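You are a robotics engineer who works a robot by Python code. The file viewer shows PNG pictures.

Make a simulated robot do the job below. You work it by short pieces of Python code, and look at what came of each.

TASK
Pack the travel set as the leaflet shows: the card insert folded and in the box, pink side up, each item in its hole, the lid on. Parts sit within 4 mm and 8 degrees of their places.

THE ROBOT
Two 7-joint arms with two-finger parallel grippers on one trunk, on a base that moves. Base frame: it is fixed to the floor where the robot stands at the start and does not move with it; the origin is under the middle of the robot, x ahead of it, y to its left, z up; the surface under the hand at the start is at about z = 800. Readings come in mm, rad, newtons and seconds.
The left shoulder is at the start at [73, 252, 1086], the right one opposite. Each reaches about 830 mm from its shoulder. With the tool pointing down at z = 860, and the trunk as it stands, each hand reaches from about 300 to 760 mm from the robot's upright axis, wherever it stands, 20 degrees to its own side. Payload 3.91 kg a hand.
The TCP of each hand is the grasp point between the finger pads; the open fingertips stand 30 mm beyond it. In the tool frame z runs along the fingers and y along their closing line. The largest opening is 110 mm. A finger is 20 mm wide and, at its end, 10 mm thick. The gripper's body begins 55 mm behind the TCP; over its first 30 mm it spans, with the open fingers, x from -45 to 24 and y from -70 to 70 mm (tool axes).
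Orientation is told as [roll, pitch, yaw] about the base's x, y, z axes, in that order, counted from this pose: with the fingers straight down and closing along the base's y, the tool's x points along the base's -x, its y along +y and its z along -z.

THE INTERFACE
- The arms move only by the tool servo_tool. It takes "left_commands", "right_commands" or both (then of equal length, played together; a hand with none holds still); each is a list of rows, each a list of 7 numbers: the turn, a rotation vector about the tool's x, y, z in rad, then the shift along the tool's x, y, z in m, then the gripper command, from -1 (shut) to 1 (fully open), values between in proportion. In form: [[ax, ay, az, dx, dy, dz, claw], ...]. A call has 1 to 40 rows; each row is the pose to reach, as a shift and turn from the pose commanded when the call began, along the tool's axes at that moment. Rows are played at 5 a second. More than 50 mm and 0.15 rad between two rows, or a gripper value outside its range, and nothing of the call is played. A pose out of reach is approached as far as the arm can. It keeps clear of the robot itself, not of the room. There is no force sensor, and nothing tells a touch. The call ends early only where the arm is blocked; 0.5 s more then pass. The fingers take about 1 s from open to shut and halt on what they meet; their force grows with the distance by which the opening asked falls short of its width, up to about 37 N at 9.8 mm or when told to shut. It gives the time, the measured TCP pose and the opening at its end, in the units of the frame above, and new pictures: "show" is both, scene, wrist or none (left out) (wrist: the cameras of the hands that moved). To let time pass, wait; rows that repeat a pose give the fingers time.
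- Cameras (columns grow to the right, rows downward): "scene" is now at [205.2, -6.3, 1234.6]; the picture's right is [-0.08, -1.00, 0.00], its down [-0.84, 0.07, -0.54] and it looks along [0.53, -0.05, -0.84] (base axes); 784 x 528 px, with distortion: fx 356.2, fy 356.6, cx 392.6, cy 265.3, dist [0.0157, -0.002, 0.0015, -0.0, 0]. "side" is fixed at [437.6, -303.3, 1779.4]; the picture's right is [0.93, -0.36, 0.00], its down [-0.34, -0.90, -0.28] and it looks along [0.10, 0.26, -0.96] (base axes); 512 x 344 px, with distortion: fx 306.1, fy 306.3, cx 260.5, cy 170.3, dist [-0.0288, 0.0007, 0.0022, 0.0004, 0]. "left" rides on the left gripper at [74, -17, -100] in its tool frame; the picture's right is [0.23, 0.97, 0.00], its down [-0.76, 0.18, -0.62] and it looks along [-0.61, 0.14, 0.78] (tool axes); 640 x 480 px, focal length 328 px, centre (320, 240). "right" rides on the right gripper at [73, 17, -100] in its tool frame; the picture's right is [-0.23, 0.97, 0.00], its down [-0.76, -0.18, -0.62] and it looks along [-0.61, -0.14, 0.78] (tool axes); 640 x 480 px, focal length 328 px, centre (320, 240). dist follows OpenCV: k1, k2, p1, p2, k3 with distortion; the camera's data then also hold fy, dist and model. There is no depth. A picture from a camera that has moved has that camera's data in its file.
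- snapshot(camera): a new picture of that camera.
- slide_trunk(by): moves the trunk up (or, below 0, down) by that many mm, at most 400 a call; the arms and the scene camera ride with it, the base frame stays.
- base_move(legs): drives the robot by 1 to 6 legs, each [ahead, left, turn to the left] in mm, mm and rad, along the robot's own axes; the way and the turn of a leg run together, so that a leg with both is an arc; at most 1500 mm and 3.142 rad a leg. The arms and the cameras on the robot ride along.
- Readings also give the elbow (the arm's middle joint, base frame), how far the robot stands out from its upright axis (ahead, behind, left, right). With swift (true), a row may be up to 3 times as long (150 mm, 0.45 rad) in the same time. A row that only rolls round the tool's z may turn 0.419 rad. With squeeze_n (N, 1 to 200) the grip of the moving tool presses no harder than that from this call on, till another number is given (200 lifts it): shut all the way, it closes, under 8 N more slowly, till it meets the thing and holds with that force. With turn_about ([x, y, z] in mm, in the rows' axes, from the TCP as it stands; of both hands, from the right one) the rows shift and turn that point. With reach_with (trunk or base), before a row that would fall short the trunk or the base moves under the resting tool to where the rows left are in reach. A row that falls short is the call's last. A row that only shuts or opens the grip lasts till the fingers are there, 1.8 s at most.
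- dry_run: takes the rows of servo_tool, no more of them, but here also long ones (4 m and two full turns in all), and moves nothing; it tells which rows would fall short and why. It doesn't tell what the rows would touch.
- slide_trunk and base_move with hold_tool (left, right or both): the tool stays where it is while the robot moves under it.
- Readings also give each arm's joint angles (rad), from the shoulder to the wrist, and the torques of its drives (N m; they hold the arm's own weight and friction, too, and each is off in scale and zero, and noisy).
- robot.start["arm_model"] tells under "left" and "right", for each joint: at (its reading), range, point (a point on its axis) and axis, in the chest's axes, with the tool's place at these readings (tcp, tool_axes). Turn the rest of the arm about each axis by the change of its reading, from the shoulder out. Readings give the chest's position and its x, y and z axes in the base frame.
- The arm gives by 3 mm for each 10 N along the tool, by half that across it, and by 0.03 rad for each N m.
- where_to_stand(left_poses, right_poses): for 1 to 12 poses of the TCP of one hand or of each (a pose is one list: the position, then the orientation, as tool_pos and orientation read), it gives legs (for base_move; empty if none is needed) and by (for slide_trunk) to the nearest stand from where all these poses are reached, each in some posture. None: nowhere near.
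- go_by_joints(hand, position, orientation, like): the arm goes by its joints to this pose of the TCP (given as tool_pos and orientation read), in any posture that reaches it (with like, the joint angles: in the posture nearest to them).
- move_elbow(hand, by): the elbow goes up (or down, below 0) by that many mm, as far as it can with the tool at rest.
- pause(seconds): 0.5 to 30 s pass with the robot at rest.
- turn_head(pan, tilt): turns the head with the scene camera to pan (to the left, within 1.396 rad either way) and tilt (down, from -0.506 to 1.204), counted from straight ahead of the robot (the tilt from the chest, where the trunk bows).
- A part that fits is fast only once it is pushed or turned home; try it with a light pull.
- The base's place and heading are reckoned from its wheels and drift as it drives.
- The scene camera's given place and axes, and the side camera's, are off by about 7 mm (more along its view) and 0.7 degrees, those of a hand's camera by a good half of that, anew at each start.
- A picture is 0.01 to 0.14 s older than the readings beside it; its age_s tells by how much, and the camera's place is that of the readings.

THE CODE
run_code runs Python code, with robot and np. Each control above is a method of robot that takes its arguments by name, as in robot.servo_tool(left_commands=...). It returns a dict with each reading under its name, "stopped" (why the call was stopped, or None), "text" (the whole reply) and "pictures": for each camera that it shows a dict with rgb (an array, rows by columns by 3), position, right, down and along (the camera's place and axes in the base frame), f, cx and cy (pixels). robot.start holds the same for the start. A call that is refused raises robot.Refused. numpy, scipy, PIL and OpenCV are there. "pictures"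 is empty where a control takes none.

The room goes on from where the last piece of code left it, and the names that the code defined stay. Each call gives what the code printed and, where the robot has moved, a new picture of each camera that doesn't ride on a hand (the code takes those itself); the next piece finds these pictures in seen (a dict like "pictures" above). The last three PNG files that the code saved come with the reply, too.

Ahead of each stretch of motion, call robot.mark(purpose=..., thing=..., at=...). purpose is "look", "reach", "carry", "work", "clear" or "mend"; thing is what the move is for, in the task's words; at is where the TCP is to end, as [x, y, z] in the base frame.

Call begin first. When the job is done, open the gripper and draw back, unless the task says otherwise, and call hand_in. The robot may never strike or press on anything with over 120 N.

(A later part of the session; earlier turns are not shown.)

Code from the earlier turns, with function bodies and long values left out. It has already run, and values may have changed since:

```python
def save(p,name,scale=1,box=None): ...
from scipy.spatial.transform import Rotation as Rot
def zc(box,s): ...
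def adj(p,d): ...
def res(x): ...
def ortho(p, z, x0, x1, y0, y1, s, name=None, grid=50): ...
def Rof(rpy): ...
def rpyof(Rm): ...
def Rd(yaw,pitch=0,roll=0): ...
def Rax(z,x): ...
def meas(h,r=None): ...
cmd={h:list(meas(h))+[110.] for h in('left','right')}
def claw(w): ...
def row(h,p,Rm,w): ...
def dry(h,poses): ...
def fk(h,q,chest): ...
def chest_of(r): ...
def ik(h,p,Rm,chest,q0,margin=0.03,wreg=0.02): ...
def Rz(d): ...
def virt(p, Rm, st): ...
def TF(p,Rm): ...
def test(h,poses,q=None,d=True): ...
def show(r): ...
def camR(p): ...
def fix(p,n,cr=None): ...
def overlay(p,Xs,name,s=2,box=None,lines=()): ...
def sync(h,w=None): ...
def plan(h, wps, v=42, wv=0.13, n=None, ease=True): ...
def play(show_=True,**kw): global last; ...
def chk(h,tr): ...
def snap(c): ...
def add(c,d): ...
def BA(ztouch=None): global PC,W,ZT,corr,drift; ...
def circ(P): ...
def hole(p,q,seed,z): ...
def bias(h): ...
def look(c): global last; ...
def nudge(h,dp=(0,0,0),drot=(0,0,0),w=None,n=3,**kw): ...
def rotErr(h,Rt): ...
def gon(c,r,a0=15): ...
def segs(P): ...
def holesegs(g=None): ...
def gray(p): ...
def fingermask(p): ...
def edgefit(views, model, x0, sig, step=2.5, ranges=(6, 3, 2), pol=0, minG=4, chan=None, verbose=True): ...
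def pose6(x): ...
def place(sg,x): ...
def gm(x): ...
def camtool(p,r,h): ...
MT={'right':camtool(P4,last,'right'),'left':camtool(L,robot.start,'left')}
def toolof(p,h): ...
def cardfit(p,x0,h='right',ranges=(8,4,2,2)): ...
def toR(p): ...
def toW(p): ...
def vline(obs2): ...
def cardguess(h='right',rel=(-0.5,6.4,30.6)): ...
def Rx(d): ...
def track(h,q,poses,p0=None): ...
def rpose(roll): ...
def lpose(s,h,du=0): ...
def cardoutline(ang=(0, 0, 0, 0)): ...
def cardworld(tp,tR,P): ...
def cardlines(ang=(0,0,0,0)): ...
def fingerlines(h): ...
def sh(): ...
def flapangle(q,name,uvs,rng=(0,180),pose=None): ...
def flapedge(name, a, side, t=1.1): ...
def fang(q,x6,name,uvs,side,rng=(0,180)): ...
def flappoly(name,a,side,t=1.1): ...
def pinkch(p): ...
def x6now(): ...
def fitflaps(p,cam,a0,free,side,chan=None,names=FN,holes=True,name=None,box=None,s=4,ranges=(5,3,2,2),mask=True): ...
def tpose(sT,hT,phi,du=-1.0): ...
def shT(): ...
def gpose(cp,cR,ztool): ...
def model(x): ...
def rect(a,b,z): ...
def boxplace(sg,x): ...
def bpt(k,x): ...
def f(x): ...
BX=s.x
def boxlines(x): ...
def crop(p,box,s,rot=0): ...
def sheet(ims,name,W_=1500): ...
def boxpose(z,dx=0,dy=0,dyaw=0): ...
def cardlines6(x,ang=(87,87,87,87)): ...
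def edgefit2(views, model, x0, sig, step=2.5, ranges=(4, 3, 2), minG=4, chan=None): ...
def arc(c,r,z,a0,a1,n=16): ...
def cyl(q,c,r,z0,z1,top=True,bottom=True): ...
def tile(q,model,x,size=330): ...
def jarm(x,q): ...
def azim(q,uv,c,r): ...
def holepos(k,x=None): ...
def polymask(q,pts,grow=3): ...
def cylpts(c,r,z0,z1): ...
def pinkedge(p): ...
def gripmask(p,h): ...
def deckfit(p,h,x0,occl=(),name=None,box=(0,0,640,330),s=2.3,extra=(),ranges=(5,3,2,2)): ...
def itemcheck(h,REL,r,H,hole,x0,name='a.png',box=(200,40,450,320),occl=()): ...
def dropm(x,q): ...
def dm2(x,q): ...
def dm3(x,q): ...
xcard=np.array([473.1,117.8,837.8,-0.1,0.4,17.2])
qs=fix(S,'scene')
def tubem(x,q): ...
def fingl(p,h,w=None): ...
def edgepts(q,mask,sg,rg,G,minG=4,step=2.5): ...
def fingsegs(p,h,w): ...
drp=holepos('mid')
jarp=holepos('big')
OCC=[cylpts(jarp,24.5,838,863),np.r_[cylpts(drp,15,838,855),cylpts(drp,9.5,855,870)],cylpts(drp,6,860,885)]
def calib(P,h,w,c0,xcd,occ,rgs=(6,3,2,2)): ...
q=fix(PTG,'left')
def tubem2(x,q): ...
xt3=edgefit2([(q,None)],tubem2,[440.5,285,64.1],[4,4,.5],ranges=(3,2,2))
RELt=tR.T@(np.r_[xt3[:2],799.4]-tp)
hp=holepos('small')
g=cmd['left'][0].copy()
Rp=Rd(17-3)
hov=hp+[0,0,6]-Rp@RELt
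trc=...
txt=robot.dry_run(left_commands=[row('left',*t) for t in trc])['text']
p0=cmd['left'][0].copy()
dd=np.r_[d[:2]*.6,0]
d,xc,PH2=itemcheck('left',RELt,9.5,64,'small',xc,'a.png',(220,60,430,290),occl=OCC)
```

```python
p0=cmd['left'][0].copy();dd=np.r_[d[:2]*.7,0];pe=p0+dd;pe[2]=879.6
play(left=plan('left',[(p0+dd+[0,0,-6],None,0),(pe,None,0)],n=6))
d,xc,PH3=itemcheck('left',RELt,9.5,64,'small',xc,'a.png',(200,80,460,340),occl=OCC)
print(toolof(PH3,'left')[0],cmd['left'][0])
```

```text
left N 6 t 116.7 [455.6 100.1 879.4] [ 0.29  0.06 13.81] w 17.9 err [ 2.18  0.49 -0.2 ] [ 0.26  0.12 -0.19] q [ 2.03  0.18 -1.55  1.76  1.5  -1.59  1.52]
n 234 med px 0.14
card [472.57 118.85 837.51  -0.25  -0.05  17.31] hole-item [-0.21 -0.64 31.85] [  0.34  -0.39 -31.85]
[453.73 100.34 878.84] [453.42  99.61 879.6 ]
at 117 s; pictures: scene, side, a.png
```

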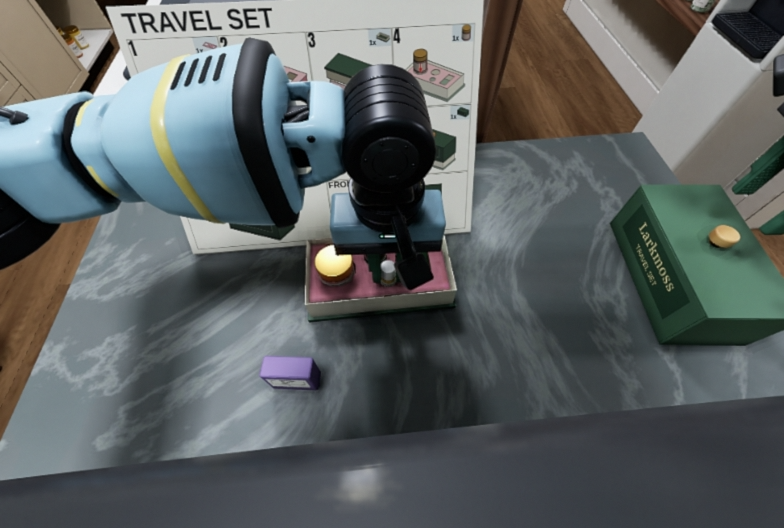

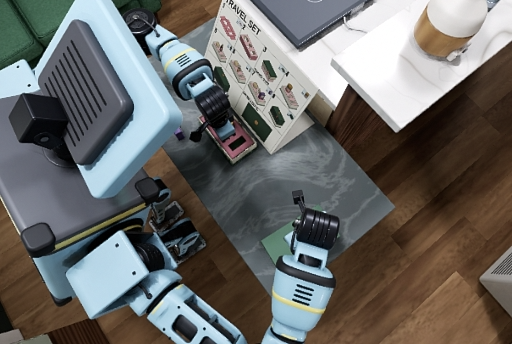

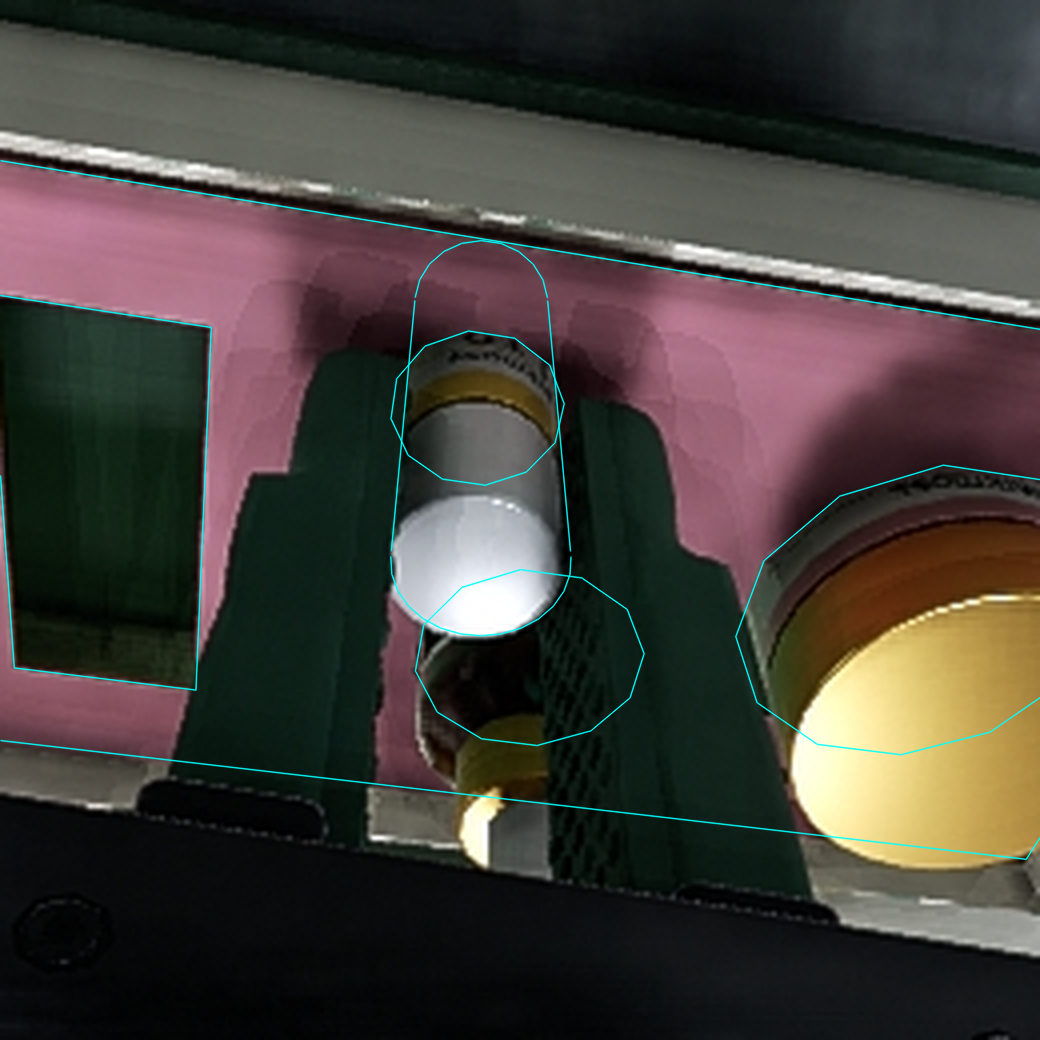

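```python
def boxedges(c,yaw,a,b,z0,z1,q):
    # visible edges of an upright box, half sizes a (along yaw), b
    Rm=Rz(yaw);C=[np.r_[c[:2],0]+Rm@[sa*a,sb*b,0] for sa,sb in[(1,1),(-1,1),(-1,-1),(1,-1)]]
    N=[Rm@n for n in([0,1,0],[-1,0,0],[0,-1,0],[1,0,0])];Z=lambda p,z:np.r_[p[:2],z]
    vis=[(q['position']-C[i])@N[i]>0 for i in range(4)];sg=[]
    def sh(p,r,m=2):
        d=(r-p)/np.linalg.norm(r-p);return (p+m*d,r-m*d)
    for i in range(4):
        j=(i+1)%4;sg.append(sh(Z(C[i],z1),Z(C[j],z1)))
    for i in range(4):
        j=(i+1)%4
        if vis[i]: sg.append(sh(Z(C[i],z0),Z(C[j],z0)))
        if vis[i] or vis[i-1]: sg.append(sh(Z(C[i],z0),Z(C[i],z1)))
    return sg
soapm=lambda x,q:boxedges(x[:2],x[2],x[3]/2,x[4]/2,799.4,799.4+x[5],q)
xs=edgefit2([(qs,None)],soapm,[317,185,99.5,55.5,23,52],[4,4,4,1,1,2],ranges=(3,2,2));print(xs,toR(np.r_[xs[:2],0]))
overlay(qs,[],'a.png',9,(245,340,335,405),lines=[np.array(g_[:2]) for g_ in soapm(xs,qs)])
p0=cmd['left'][0].copy()
Rs=Rd(xs[2]-180);hs=np.r_[xs[:2]+[.5,.5],901]
tr1=[(p0+[0,0,.8],Rp,27)]*2
old=cmd['left'];cmd['left']=list(tr1[-1])
tr2=plan('left',[(p0+[0,0,28],None,28),(p0+Rz(17)@[-8,3,52],Rd(17-10),31),(hs+Rz(17)@[25,-28,26],Rd(17-70),42),(hs,Rs,44)],v=35)
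cmd['left']=old
chk('left',tr1+tr2);print(len(tr2))
for t in tr2: print(toR(t[0]),round(t[2],1),round(np.degrees(np.arctan2(-t[1][1,0],-t[1][0,0]))-17))
```

```text
n 118 med px 0.24
[319.14 189.99  98.01  55.19  23.17  41.72] [327.25 101.97   0.  ]
every row is in reach
16
[429.24 -23.72 889.71] 27.3 -3
[428.62 -23.5  914.04] 28.6 -4
[419.08 -19.72 931.6 ] 31.3 -12
[410.16 -13.03 931.5 ] 32.7 -19
[401.33  -2.96 931.27] 34.0 -26
[392.64   9.5  930.91] 35.3 -34
[384.13  23.42 930.41] 36.7 -41
[375.86  37.8  929.77] 38.0 -48
[367.88  51.7  929.  ] 39.3 -55
[360.23  64.16 928.08] 40.7 -63
[352.96  74.19 927.01] 42.0 -70
[346.13  82.31 923.93] 42.5 -77
[339.7  89.7 917.7] 43.0 -84
[333.63  96.37 909.62] 43.5 -92
[329.29 100.88 903.14] 43.9 -97
[327.87 102.3  901.  ] 44.0 -99
at 117 s; pictures: scene, side, a.png
```

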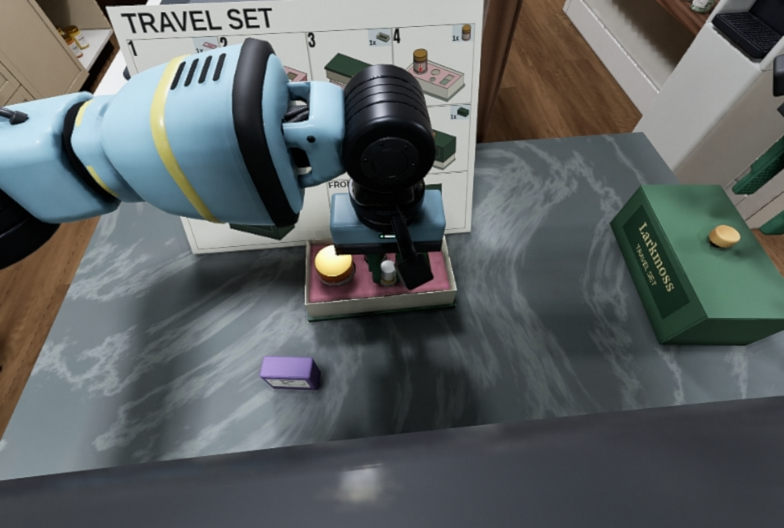

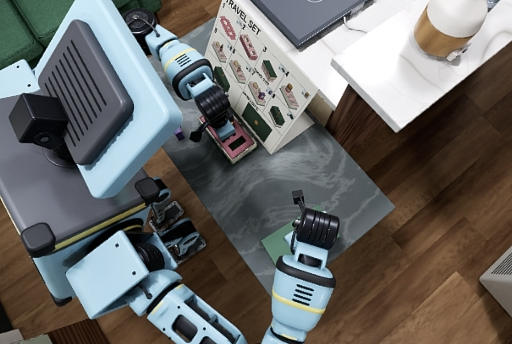

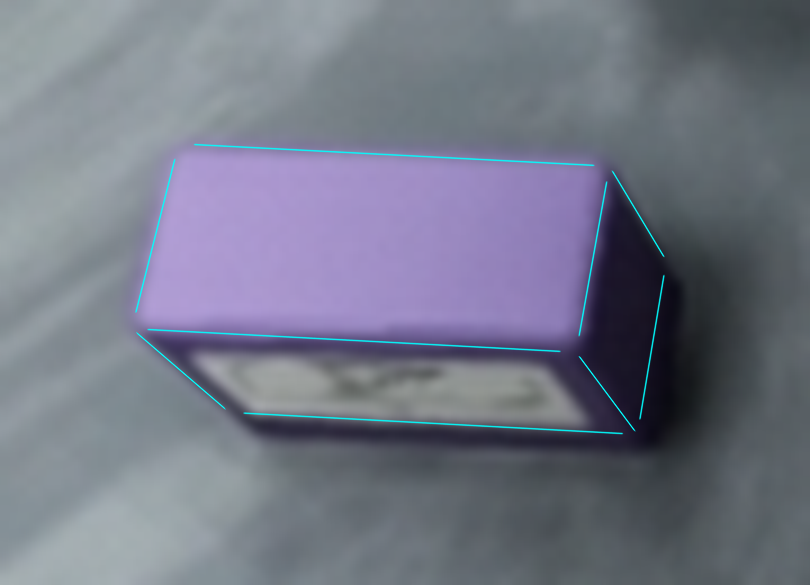

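```python
Rs=Rd(98.5-180);hs=np.array([317.6,185.3,901])
old=cmd['left'];cmd['left']=list(tr1[-1])
tr2=plan('left',[(p0+[0,0,28],None,28),(p0+Rz(17)@[-8,3,52],Rd(17-10),31),(hs+Rz(17)@[25,-28,26],Rd(17-70),42),(hs,Rs,44)],v=35)
cmd['left']=old
robot.mark(purpose='clear',thing='tube',at=tr2[2][0].tolist())
play(left=tr1+tr2[:3],show_=False)
robot.mark(purpose='reach',thing='soap',at=[318,186,868])
play(left=tr2[3:]+[tr2[-1]])
PS=look('left');q=fix(PS,'left');print(toolof(PS,'left')[0])
xs=np.array([318.3,186,98.5,55.2,23,52])
overlay(q,[],'a.png',4,(200,50,450,300),lines=[np.array(g_[:2]) for g_ in soapm(xs,q)]+fingl(PS,'left'))
save(PS,'b.png',1.6)
```

```text
left N 14 t 121.9 [318.  186.6 902.2] [  0.06  -0.17 -81.7 ] w 44.1 err [0.4 1.3 1.2] [-0.16 -0.08 -0.2 ] q [ 2.03  0.56 -1.49  2.38  1.55 -1.64  0.1 ]
[318.77 185.85 901.92]
at 122 s; pictures: scene, side, a.png, b.png
```

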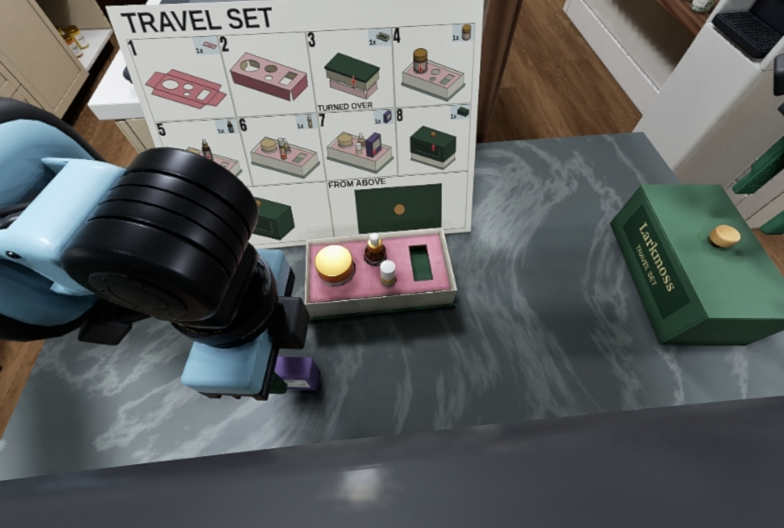

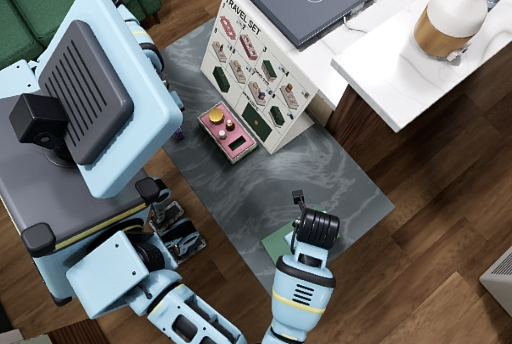

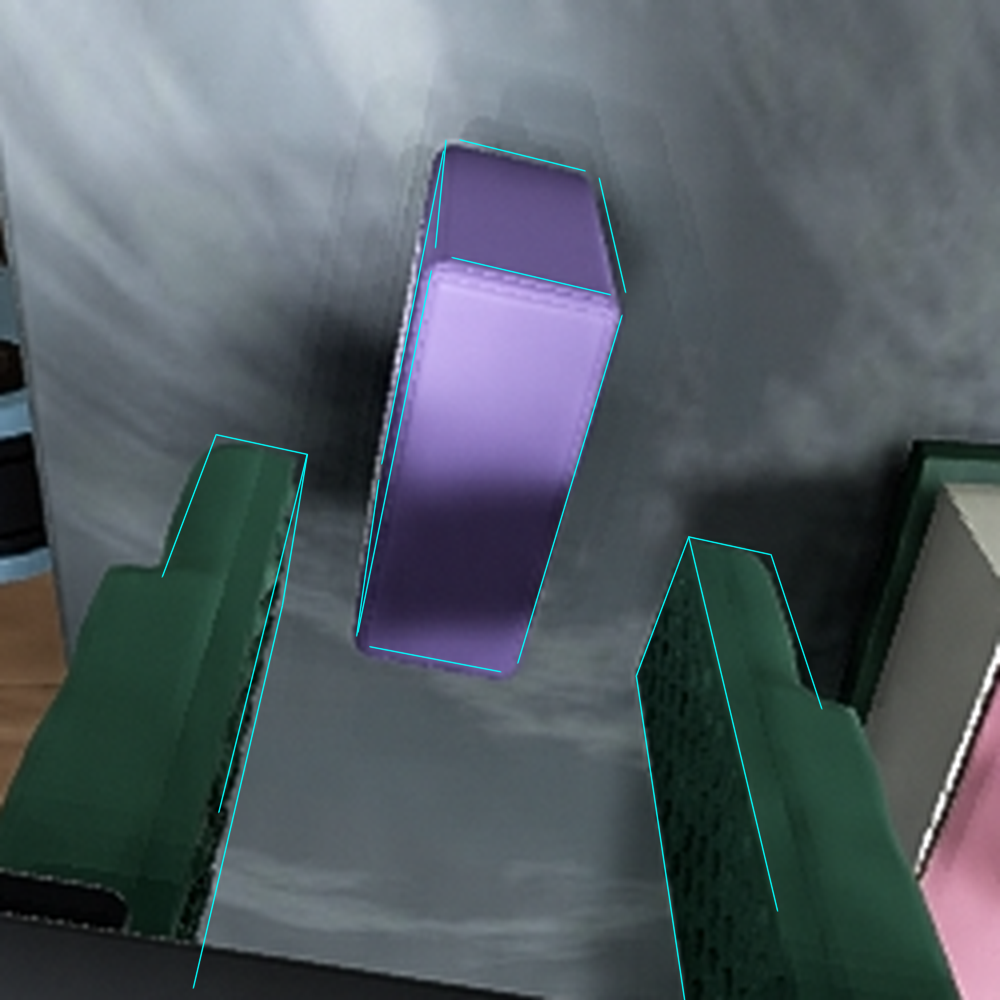

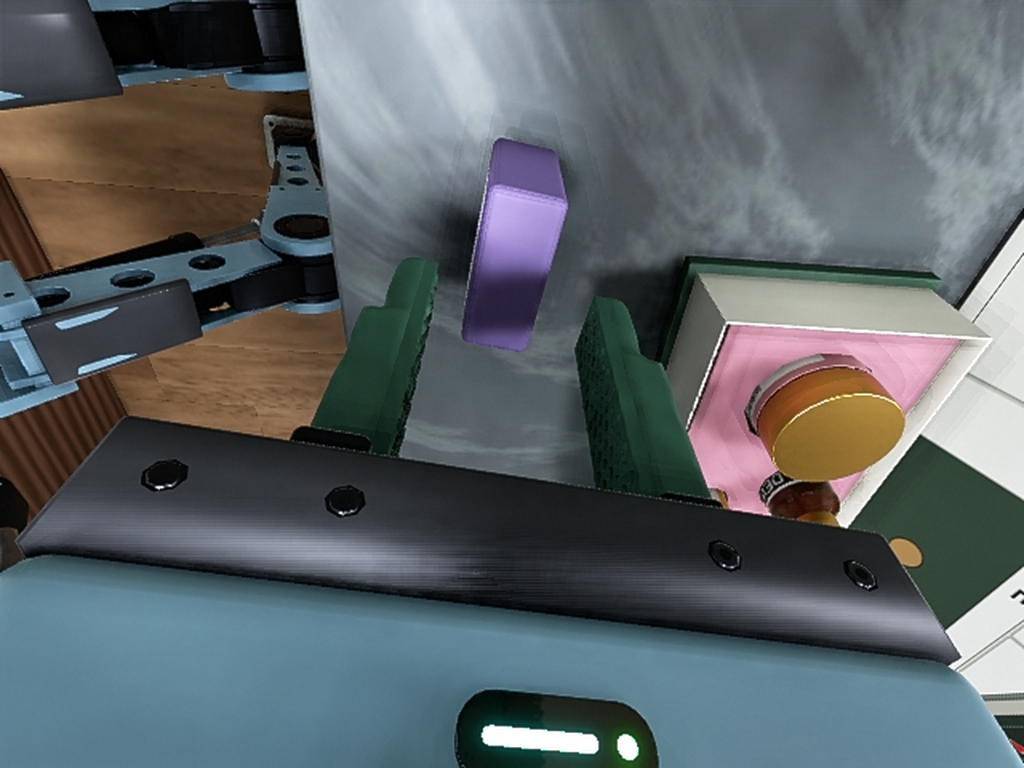

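```python
def soapsil(x,q,z0=799.4):
    sg=boxedges(x[:2],x[2],x[3]/2,x[4]/2,z0,z0+x[5],q)
    return sg
xs2=edgefit2([(q,None)],soapsil,xs,[3,3,3,.7,.5,1],ranges=(3,2,2));print(xs2)
tp,tR=toolof(PS,'left');print(tR.T@(np.r_[xs2[:2],845]-tp))
overlay(q,[],'a.png',5,(260,70,390,240),lines=[np.array(g_[:2]) for g_ in soapsil(xs2,q)])
e=np.clip(xs2[:2]-tp[:2],-2,2)
g=np.r_[hs[:2]+e*.8,866.5];Rs=Rd(np.clip(xs2[2],97.5,99.5)-180)
play(left=plan('left',[(g+[0,0,15],Rs,38),(g,None,33)],v=14)+[(g,Rs,0)],squeeze_n=20)
PSG=look('left');q=fix(PSG,'left');tp,tR=toolof(PSG,'left');print(tp)
xs3=edgefit2([(q,gripmask(PSG,'left'))],soapsil,xs2,[3,3,3,.3,.3,.5],ranges=(3,2,2));print(xs3)
overlay(q,[],'b.png',5,(240,70,420,300),lines=[np.array(g_[:2]) for g_ in soapsil(xs3,q)]+fingl(PSG,'left'))
RELs=tR.T@(np.r_[xs3[:2],799.4]-tp);print(RELs)
```

```text
n 137 med px 0.31
[317.65 185.05  99.7   55.64  23.79  51.78]
[-0.49 -1.34 56.92]
left N 6 t 124.2 [318.6 184.4 866.1] [  0.11  -0.11 -80.27] w 23.1 err [ 1.9  -0.26 -0.4 ] [-0.09 -0.13  0.23] q [ 1.96  0.56 -1.56  2.37  1.44 -1.61  0.11]
[318.92 185.96 866.99]
Traceback (most recent call last):
  File "code103", line 11, in <module>
    xs3=edgefit2([(q,gripmask(PSG,'left'))],soapsil,xs2,[3,3,3,.3,.3,.5],ranges=(3,2,2));print(xs3)
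  File "code72", line 32, in edgefit2
    s=least_squares(f,x,loss='cauchy',x_scale=np.minimum(sig,1));x=s.x
  File "code72", line 30, in f
    r[m]=((proj(q,A_[si_[m]]+t_[m,None]*(B_-A_)[si_[m]])-U_[m])*N_[m]).sum(1)
                  ~~^^^^^^^^
IndexError: index 7 is out of bounds for axis 0 with size 7
at 124 s; pictures: scene, side, a.png
```

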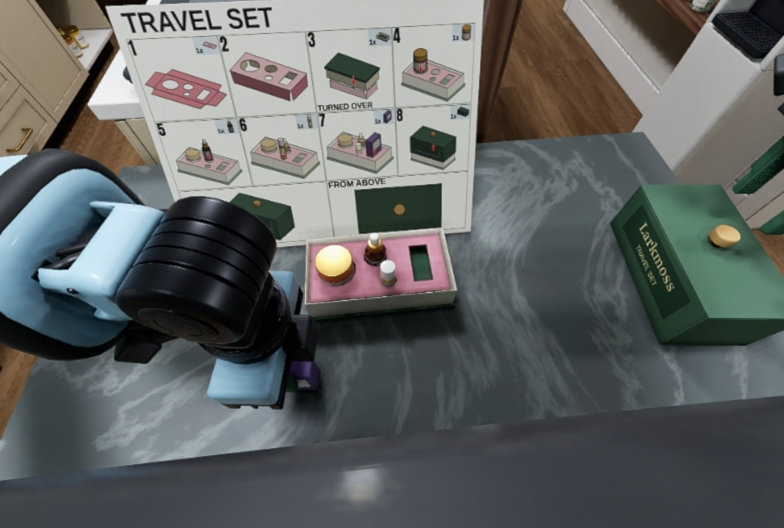

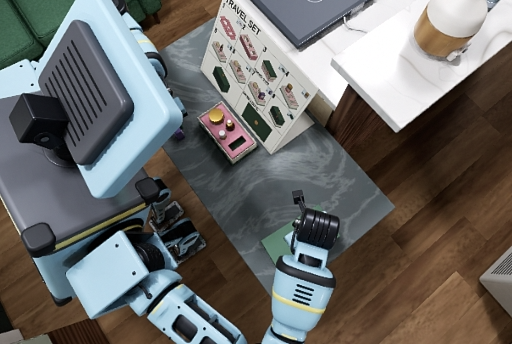

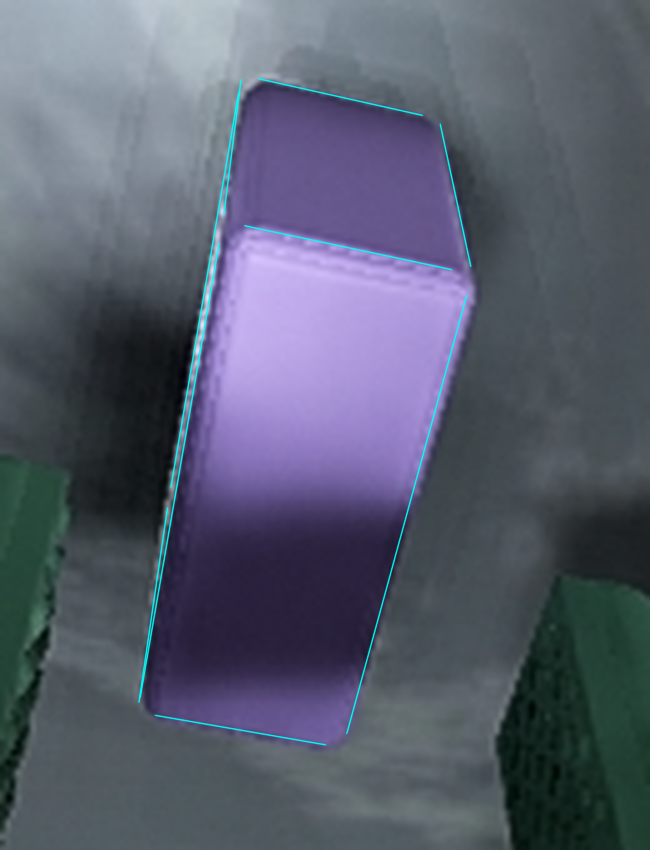

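```python
def rbox(c,Rm,a,b,H,r,q,edges):
    # c: bottom centre, Rm axes (x long toward camera,y thick,z up)
    sg=[]
    for (s0,s1) in edges:
        P0,P1=[c+Rm@np.array([s[0]*(a-r),s[1]*(b-r),r+s[2]*(H-2*r)]) for s in(s0,s1)]
        d=(P1-P0)/np.linalg.norm(P1-P0);n=np.cross(d,(P0+P1)/2-q['position']);n/=np.linalg.norm(n)
        if n@((P0+P1)/2-(c+Rm@[0,0,H/2]))<0: n=-n
        sg.append((P0+n*r+d,P1+n*r-d))
    return sg
ED=[((1,-1,0),(1,1,0)),((1,1,0),(1,1,1)),((1,-1,0),(1,-1,1)),((-1,-1,1),(-1,1,1)),((1,-1,1),(-1,-1,1))]
def soapr(x,q): return rbox(np.r_[x[:2],799.4],Rz(x[2]),x[3]/2,x[4]/2,x[5],2.0,q,ED)
q=fix(PSG,'left');tp,tR=toolof(PSG,'left')
xs3=edgefit2([(q,gripmask(PSG,'left'))],soapr,[318.3,185.3,99.7,56,24,52],[3,3,.7,.3,.3,.3],ranges=(3,2,2));print(xs3)
overlay(q,[],'b.png',5,(240,70,420,300),lines=[np.array(g_[:2]) for g_ in soapr(xs3,q)]+fingl(PSG,'left'))
RELs=tR.T@(np.r_[xs3[:2],799.4]-tp);print(RELs, np.degrees(np.arctan2(tR[1,0],tR[0,0])))
```

```text
n 56 med px 0.11
[318.06 186.69 100.4   55.84  24.28  54.07]
[ 0.97 -0.97 67.58] 99.53410677377745
at 124 s; pictures: b.png
```

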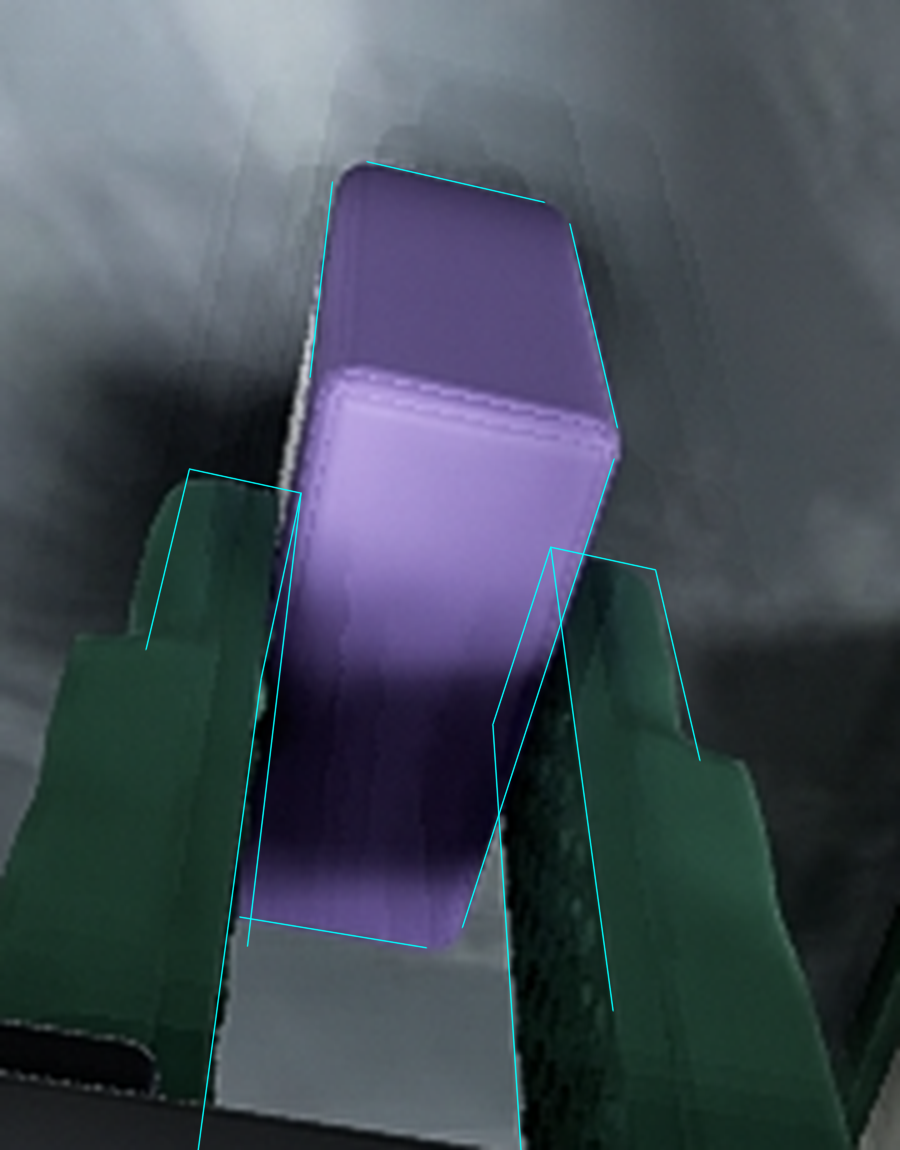

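```python
dyaw=xs3[2]-np.degrees(np.arctan2(tR[1,0],tR[0,0]))
Rp=Rd(17.2-dyaw*.6)
hp=holepos('rect');hov=hp+[0,0,6]-Rp@RELs+[0,0.5,0];print(hp,hov,dyaw)
g=cmd['left'][0].copy()
trc=plan('left',[(g+[0,0,20],Rd(17-96),0),(toW([340,70,915]),Rd(17-75),0),(toW([366,-15,932]),Rd(17-40),0),(toW([412,-68,932]),Rd(17-10),0),(hov+Rz(17)@[-6,0,12],Rd(17-2),0),(hov,Rp,0)],v=30,wv=.135)
txt=robot.dry_run(left_commands=[row('left',*t) for t in trc])['text'];print(txt,len(trc))
tub=holepos('small')
def clear_(t):
    b=t[0]+t[1]@RELs;out=[]
    for c_,r_ in[(tub,9.5),(drp,15),(jarp,24)]:
        l=t[1].T@(np.r_[c_[:2],b[2]]-b);out.append(round(np.hypot(max(abs(l[0])-28,0),max(abs(l[1])-12,0))-r_,1))
    cs=[toR(b+t[1]@[sa*28,sb*12,0]) for sa in(-1,1) for sb in(-1,1)]
    return toR(b),out,round(max(c_[0] for c_ in cs),1)
for t in trc: print(*clear_(t))
```

```text
[490.79  62.4  837.9 ] [491.44  64.11 911.48] 0.8622379843955486
every row is in reach 16
[322.51  98.66 807.24] [np.float64(127.6), np.float64(144.9), np.float64(101.3)] 337.8
[322.83  98.06 823.77] [np.float64(126.1), np.float64(143.2), np.float64(99.4)] 336.6
[327.81  90.14 836.09] [np.float64(115.5), np.float64(132.5), np.float64(89.7)] 341.6
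[335.39  77.29 844.34] [np.float64(100.1), np.float64(117.7), np.float64(77.3)] 352.6
[341.57  63.79 850.15] [np.float64(85.7), np.float64(104.4), np.float64(67.5)] 361.9
[346.37  46.29 855.35] [np.float64(70.3), np.float64(91.7), np.float64(61.4)] 369.5
[350.93  26.12 859.77] [np.float64(54.7), np.float64(80.3), np.float64(59.8)] 376.4
[356.17   5.82 862.93] [np.float64(40.8), np.float64(71.1), np.float64(61.8)] 383.6
[363.02 -12.1  864.38] [np.float64(29.6), np.float64(63.5), np.float64(64.8)] 391.9
[371.32 -27.58 864.42] [np.float64(21.5), np.float64(57.2), np.float64(68.0)] 401.2
[380.22 -43.3  864.42] [np.float64(19.5), np.float64(53.5), np.float64(73.4)] 410.6
[391.45 -57.26 864.42] [np.float64(22.4), np.float64(50.5), np.float64(78.5)] 421.8
[406.82 -67.33 864.42] [np.float64(25.4), np.float64(45.7), np.float64(80.9)] 436.7
[434.04 -70.13 861.14] [np.float64(23.7), np.float64(35.9), np.float64(77.9)] 463.0
[451.44 -69.75 851.53] [np.float64(23.4), np.float64(32.9), np.float64(76.2)] 479.7
[454.24 -69.75 843.9 ] [np.float64(23.7), np.float64(32.6), np.float64(76.2)] 482.3
at 124 s; pictures: scene, side
```

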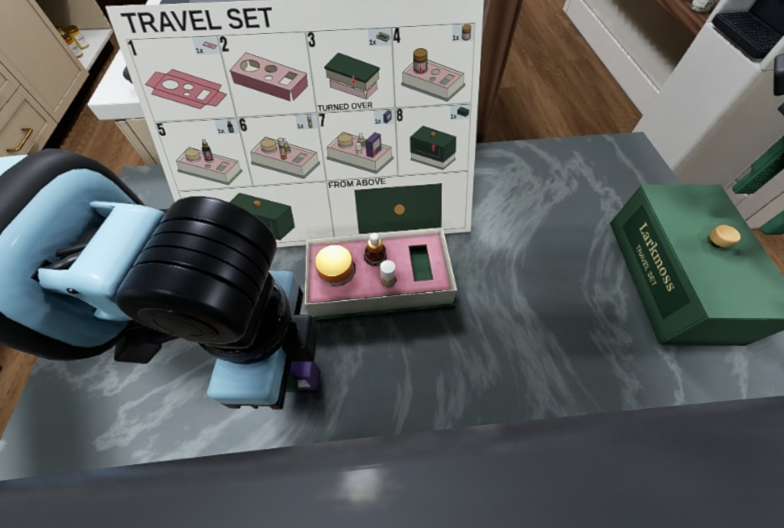

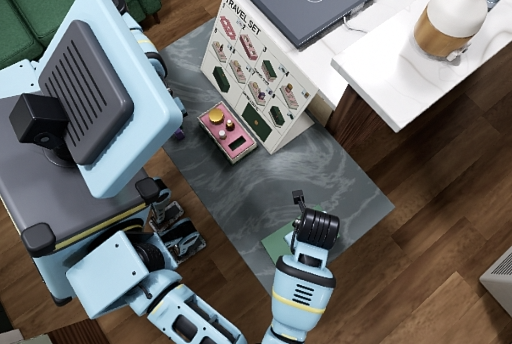

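```python
robot.mark(purpose='carry',thing='soap',at=(hov-[0,0,36]).tolist())
play(left=trc+[trc[-1]])
OCC2=OCC+[cylpts(tub,9.7,838,873)]
def soapcheck(x0,name='a.png',box=(200,40,450,320)):
    P=look('left');q=fix(P,'left');tp,tR=toolof(P,'left');b=tp+tR@RELs
    ya=np.degrees(np.arctan2(tR[1,0],tR[0,0]))+dyaw;Rm=Rz(ya)
    hull=np.array([b+Rm@[sa*28,sb*12.3,0]*1+[0,0,z] for sa in(-1,1) for sb in(-1,1) for z in(max(0,837.5-b[2]),54)])
    ex_=rbox(b,Rm,27.9,12.14,54.07,2,q,ED)
    xc=deckfit(P,'left',x0,[hull]+OCC2,name,box,4,extra=ex_)
    d=holepos('rect',xc)-b;print('card',xc,'hole-item',d,'tool',tR.T@d,'dyaw',(xc[5]-ya+90)%180-90,'tp',tp);return d,xc,P,(xc[5]-ya+90)%180-90
d,xc,PH,dy=soapcheck(xcard)
save(PH,'b.png',1.6)
```

```text
left N 17 t 128.0 [492.   64.7 911.1] [ 0.06 -0.17 16.67] w 23.1 err [ 0.56  0.59 -0.38] [ 0.1  -0.15 -0.01] q [ 2.09  0.04 -1.52  1.54  1.55 -1.62  1.5 ]
n 202 med px 0.16
card [472.83 119.76 838.11  -0.19   0.36  17.35] hole-item [-0.31 -0.96 -4.73] tool [ 0.59 -0.84  4.73] dyaw -0.07401870381420395 tp [491.37  66.31 910.61]
at 128 s; pictures: scene, side, a.png, b.png
```

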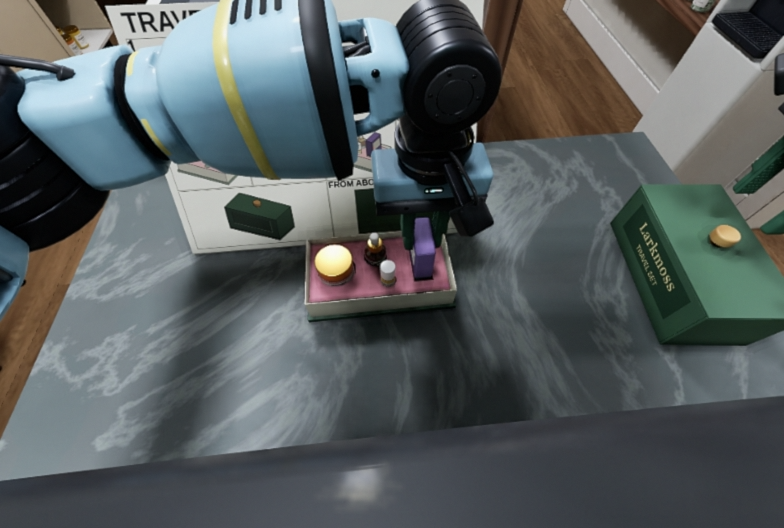

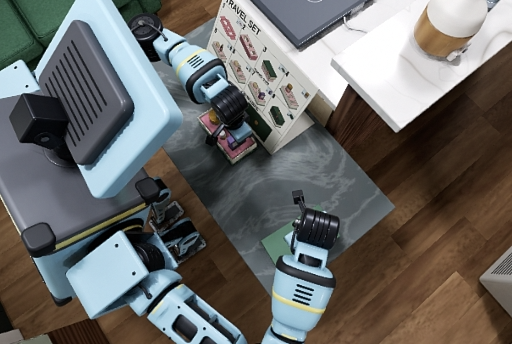

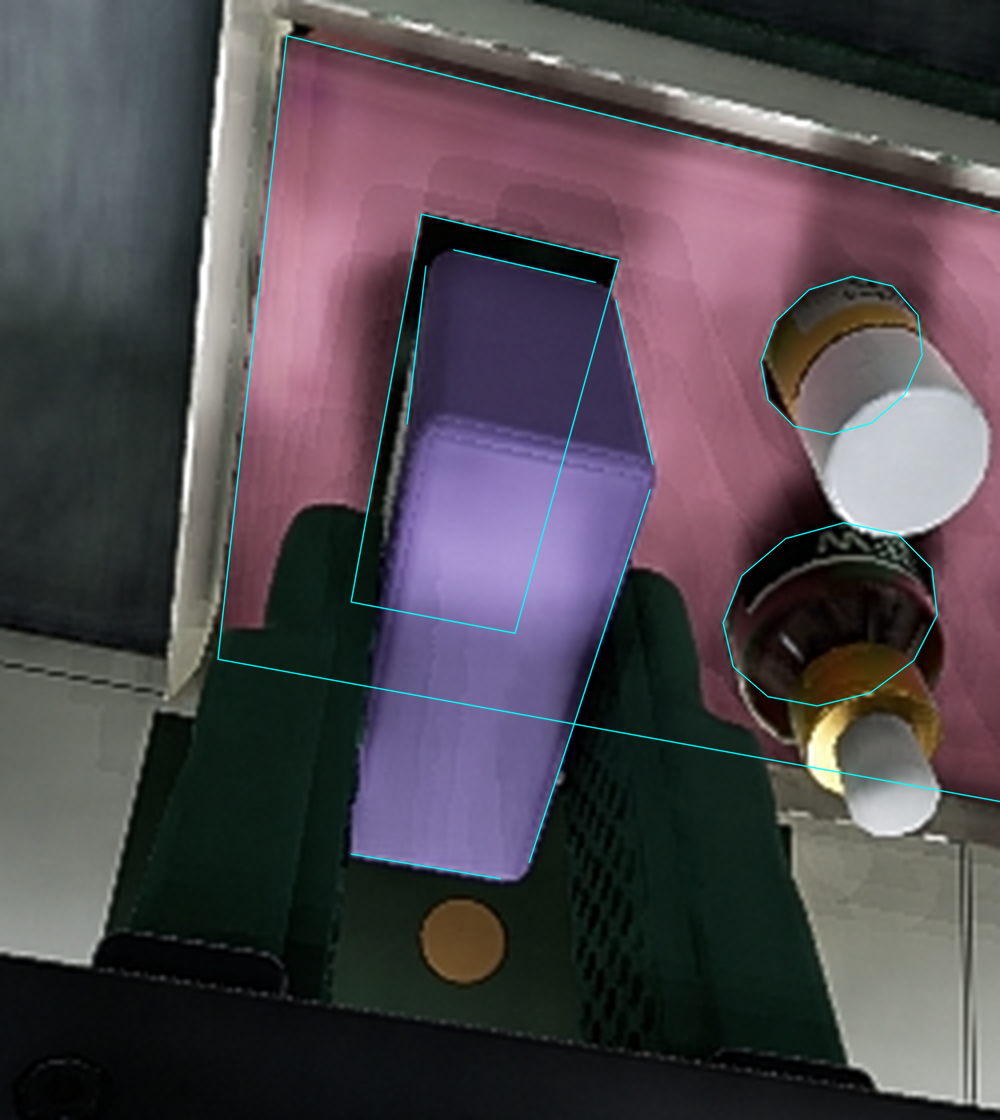

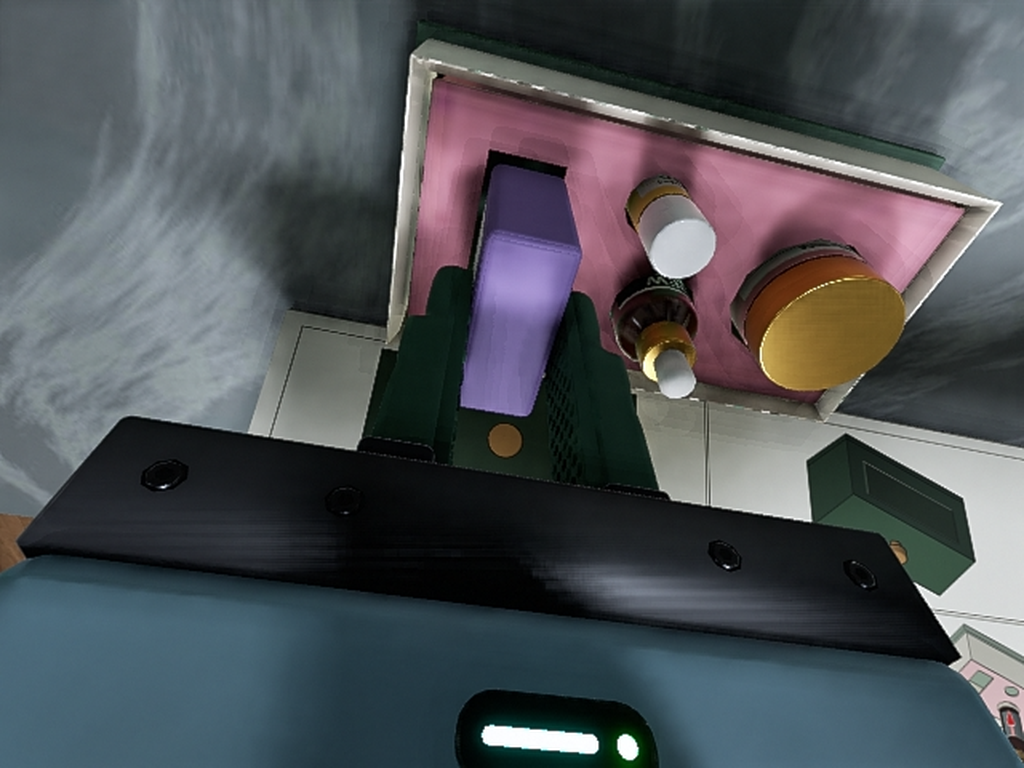

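```python
p0=cmd['left'][0].copy();dd=np.r_[d[:2]*.9,0]
play(left=plan('left',[(p0+dd+[0,0,-2],None,0),(p0+dd+[0,0,-10.5],None,0)],n=5))
d,xc,PH2,dy=soapcheck(xc,box=(220,60,430,300))
```

```text
left N 5 t 129.3 [492.2  63.9 900.5] [ 0.06 -0.17 16.67] w 23.1 err [ 1.04  0.65 -0.48] [ 0.1  -0.15 -0.01] q [ 2.07  0.04 -1.53  1.54  1.53 -1.61  1.5 ]
n 150 med px 0.13
card [473.12 119.06 838.64  -0.28   0.33  17.48] hole-item [0.18 0.12 5.62] tool [-0.22  0.08 -5.62] dyaw 0.018544144436702936 tp [491.43  64.56 900.88]
at 129 s; pictures: scene, side, a.png
```

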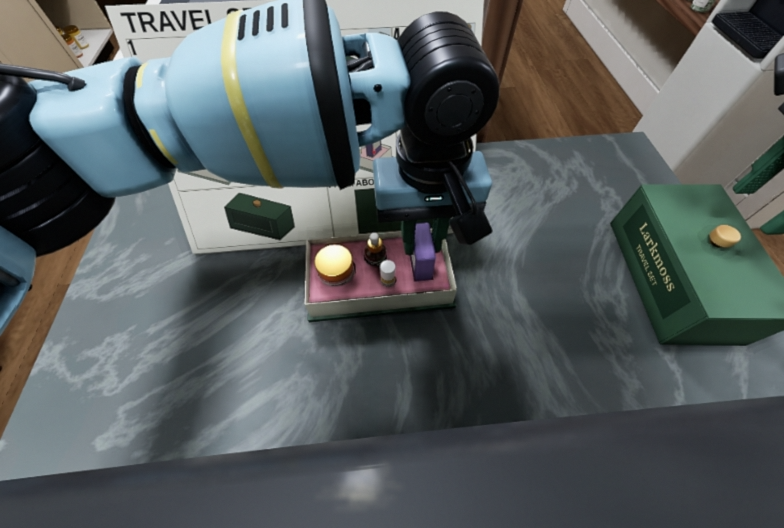

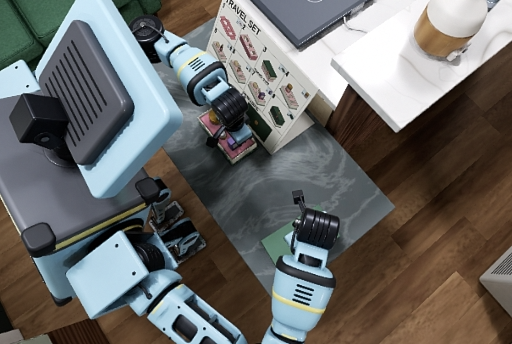

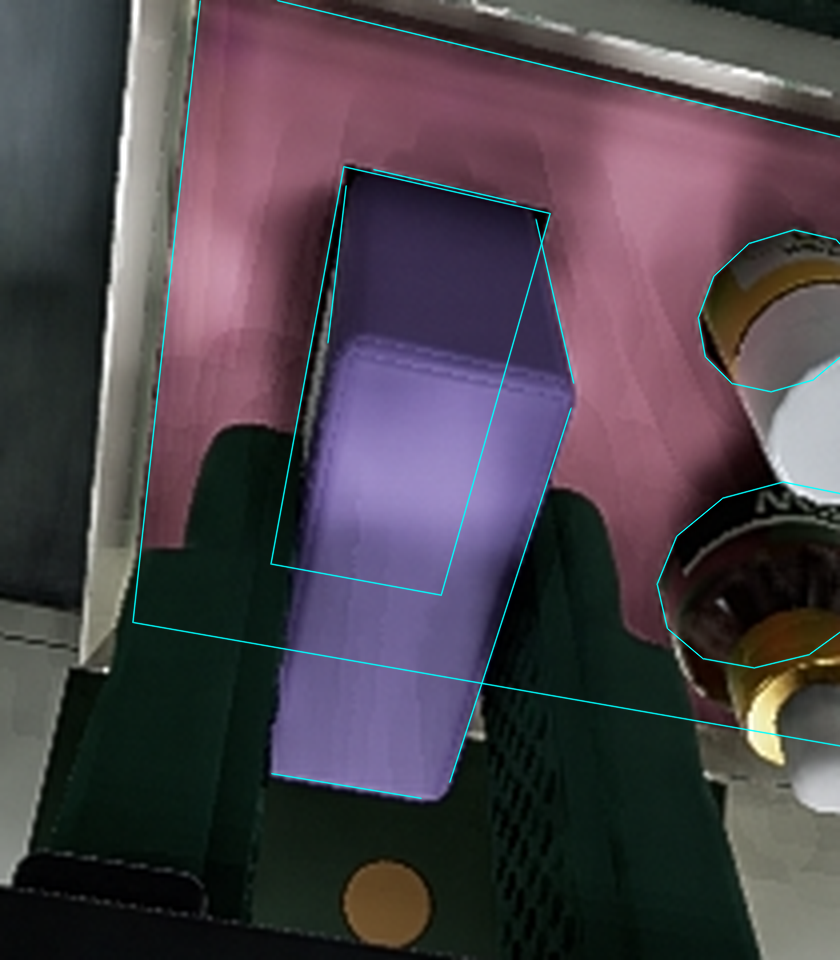

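```python
p0=cmd['left'][0].copy();pe=p0+[0,0,-27.5]
play(left=plan('left',[(pe,None,0)],n=6))
d,xc,PH3,dy=soapcheck(xc,box=(200,80,460,340));print(cmd['left'][0])
```

```text
left N 6 t 130.7 [491.7  63.6 874.9] [ 0.17 -0.06 16.62] w 23.1 err [0.54 0.35 1.42] [ 0.18 -0.01 -0.07] q [ 2.03  0.04 -1.56  1.54  1.49 -1.58  1.5 ]
n 135 med px 0.11
card [474.06 118.98 837.43  -0.2    0.23  17.34] hole-item [ 0.07  0.09 31.82] tool [ -0.14   0.19 -31.82] dyaw -0.027288733614057037 tp [492.44  64.46 873.39]
[491.16  63.25 873.48]
at 131 s; pictures: scene, side, a.png
```

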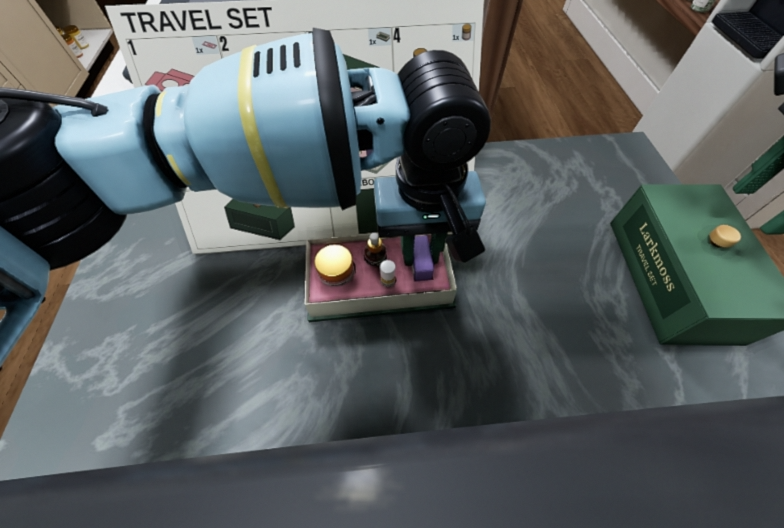

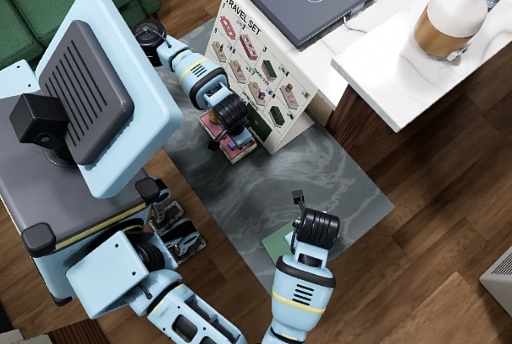

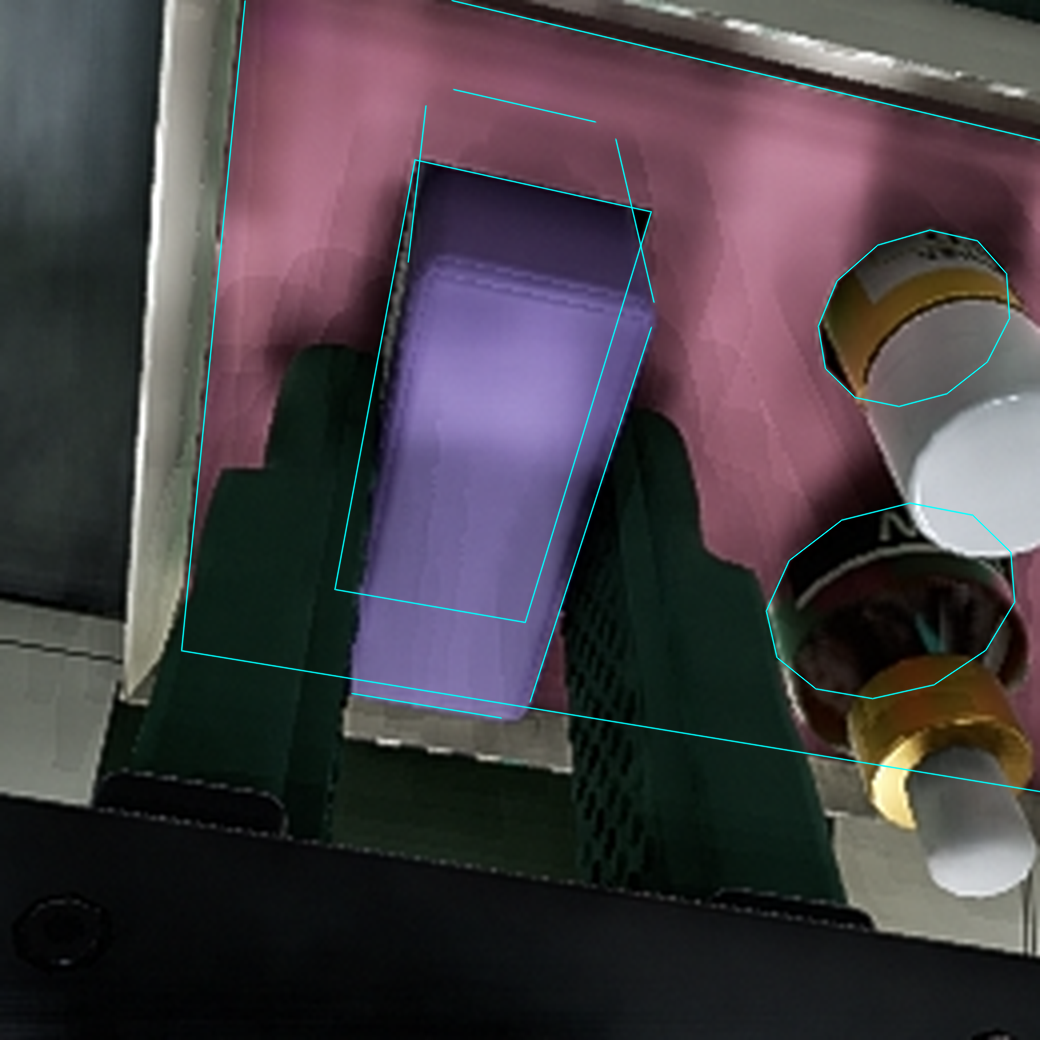

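```python
print(BX)
def virt(h,p,Rm):
    t,Rc=MT[h];Rw=Rm@Rc;v=dict(PH3);v['position']=p+Rm@t;v['right'],v['down'],v['along']=Rw.T;return fix(v,h)
def wire(c,yaw,a,b,z0,z1):
    Rm=Rz(yaw);C=[np.r_[c[:2],0]+Rm@[sa*a,sb*b,0] for sa,sb in[(1,1),(-1,1),(-1,-1),(1,-1),(1,1)]]
    return [np.array([np.r_[p[:2],z] for p in C]) for z in(z0,z1)]+[np.array([np.r_[p[:2],z0],np.r_[p[:2],z1]]) for p in C[:4]]
Ry=lambda a:Rot.from_euler('y',a,degrees=True).as_matrix()
bc=np.array([473.5,118])
ims=[]
for k,(pr,ya,ti) in enumerate([((375,225,925),-80,28),((360,215,915),-70,32)]):
    pw=toW(pr);Rw=Rd(17+ya)@Ry(-ti);v=virt('left',pw,Rw);print(toR(v['position']))
    overlay(v,[],f'v{k}.png',1.2,None,lines=wire(bc,17.25,49.6,95.9,807,842)+wire(bc,17.25,53,99,847,931))
    p0=cmd['left'][0].copy()
    tr1=[(p0+[0,0,1.2],Rp,33)]*2
    old=cmd['left'];cmd['left']=list(tr1[-1])
    tr2=plan('left',[(p0+[0,0,28],None,34),(p0+Rz(17)@[-8,6,62],Rd(17-5),34),(toW([405,70,950]),Rd(17+ya*.5)@Ry(-ti*.35),34),(pw,Rw,34)],v=40)
    cmd['left']=old
    chk('left',tr1+tr2);print(len(tr2))
for t in tr2: print(toR(t[0]+30*t[1][:,2]))
```

```text
[472.34 115.84  17.19  49.62  95.92 841.96  43.6   89.36 807.65  54.18 100.27 801.26]
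[337.76 336.78 980.33]
every row is in reach
15
[302.69 321.98 962.06]
every row is in reach
14
[454.7  -69.53 854.2 ]
[453.51 -68.72 883.76]
[443.72 -59.59 907.84]
[435.31 -38.   913.37]
[427.13  -6.37 917.17]
[419.17  28.74 919.47]
[411.42  60.79 920.5 ]
[403.77  86.15 920.16]
[396.1  110.39 917.74]
[388.41 133.93 913.31]
[380.72 156.74 907.05]
[373.06 178.8  899.08]
[367.34 194.82 892.08]
[365.44 200.06 889.56]
at 131 s; pictures: scene, side, v0.png, v1.png
```

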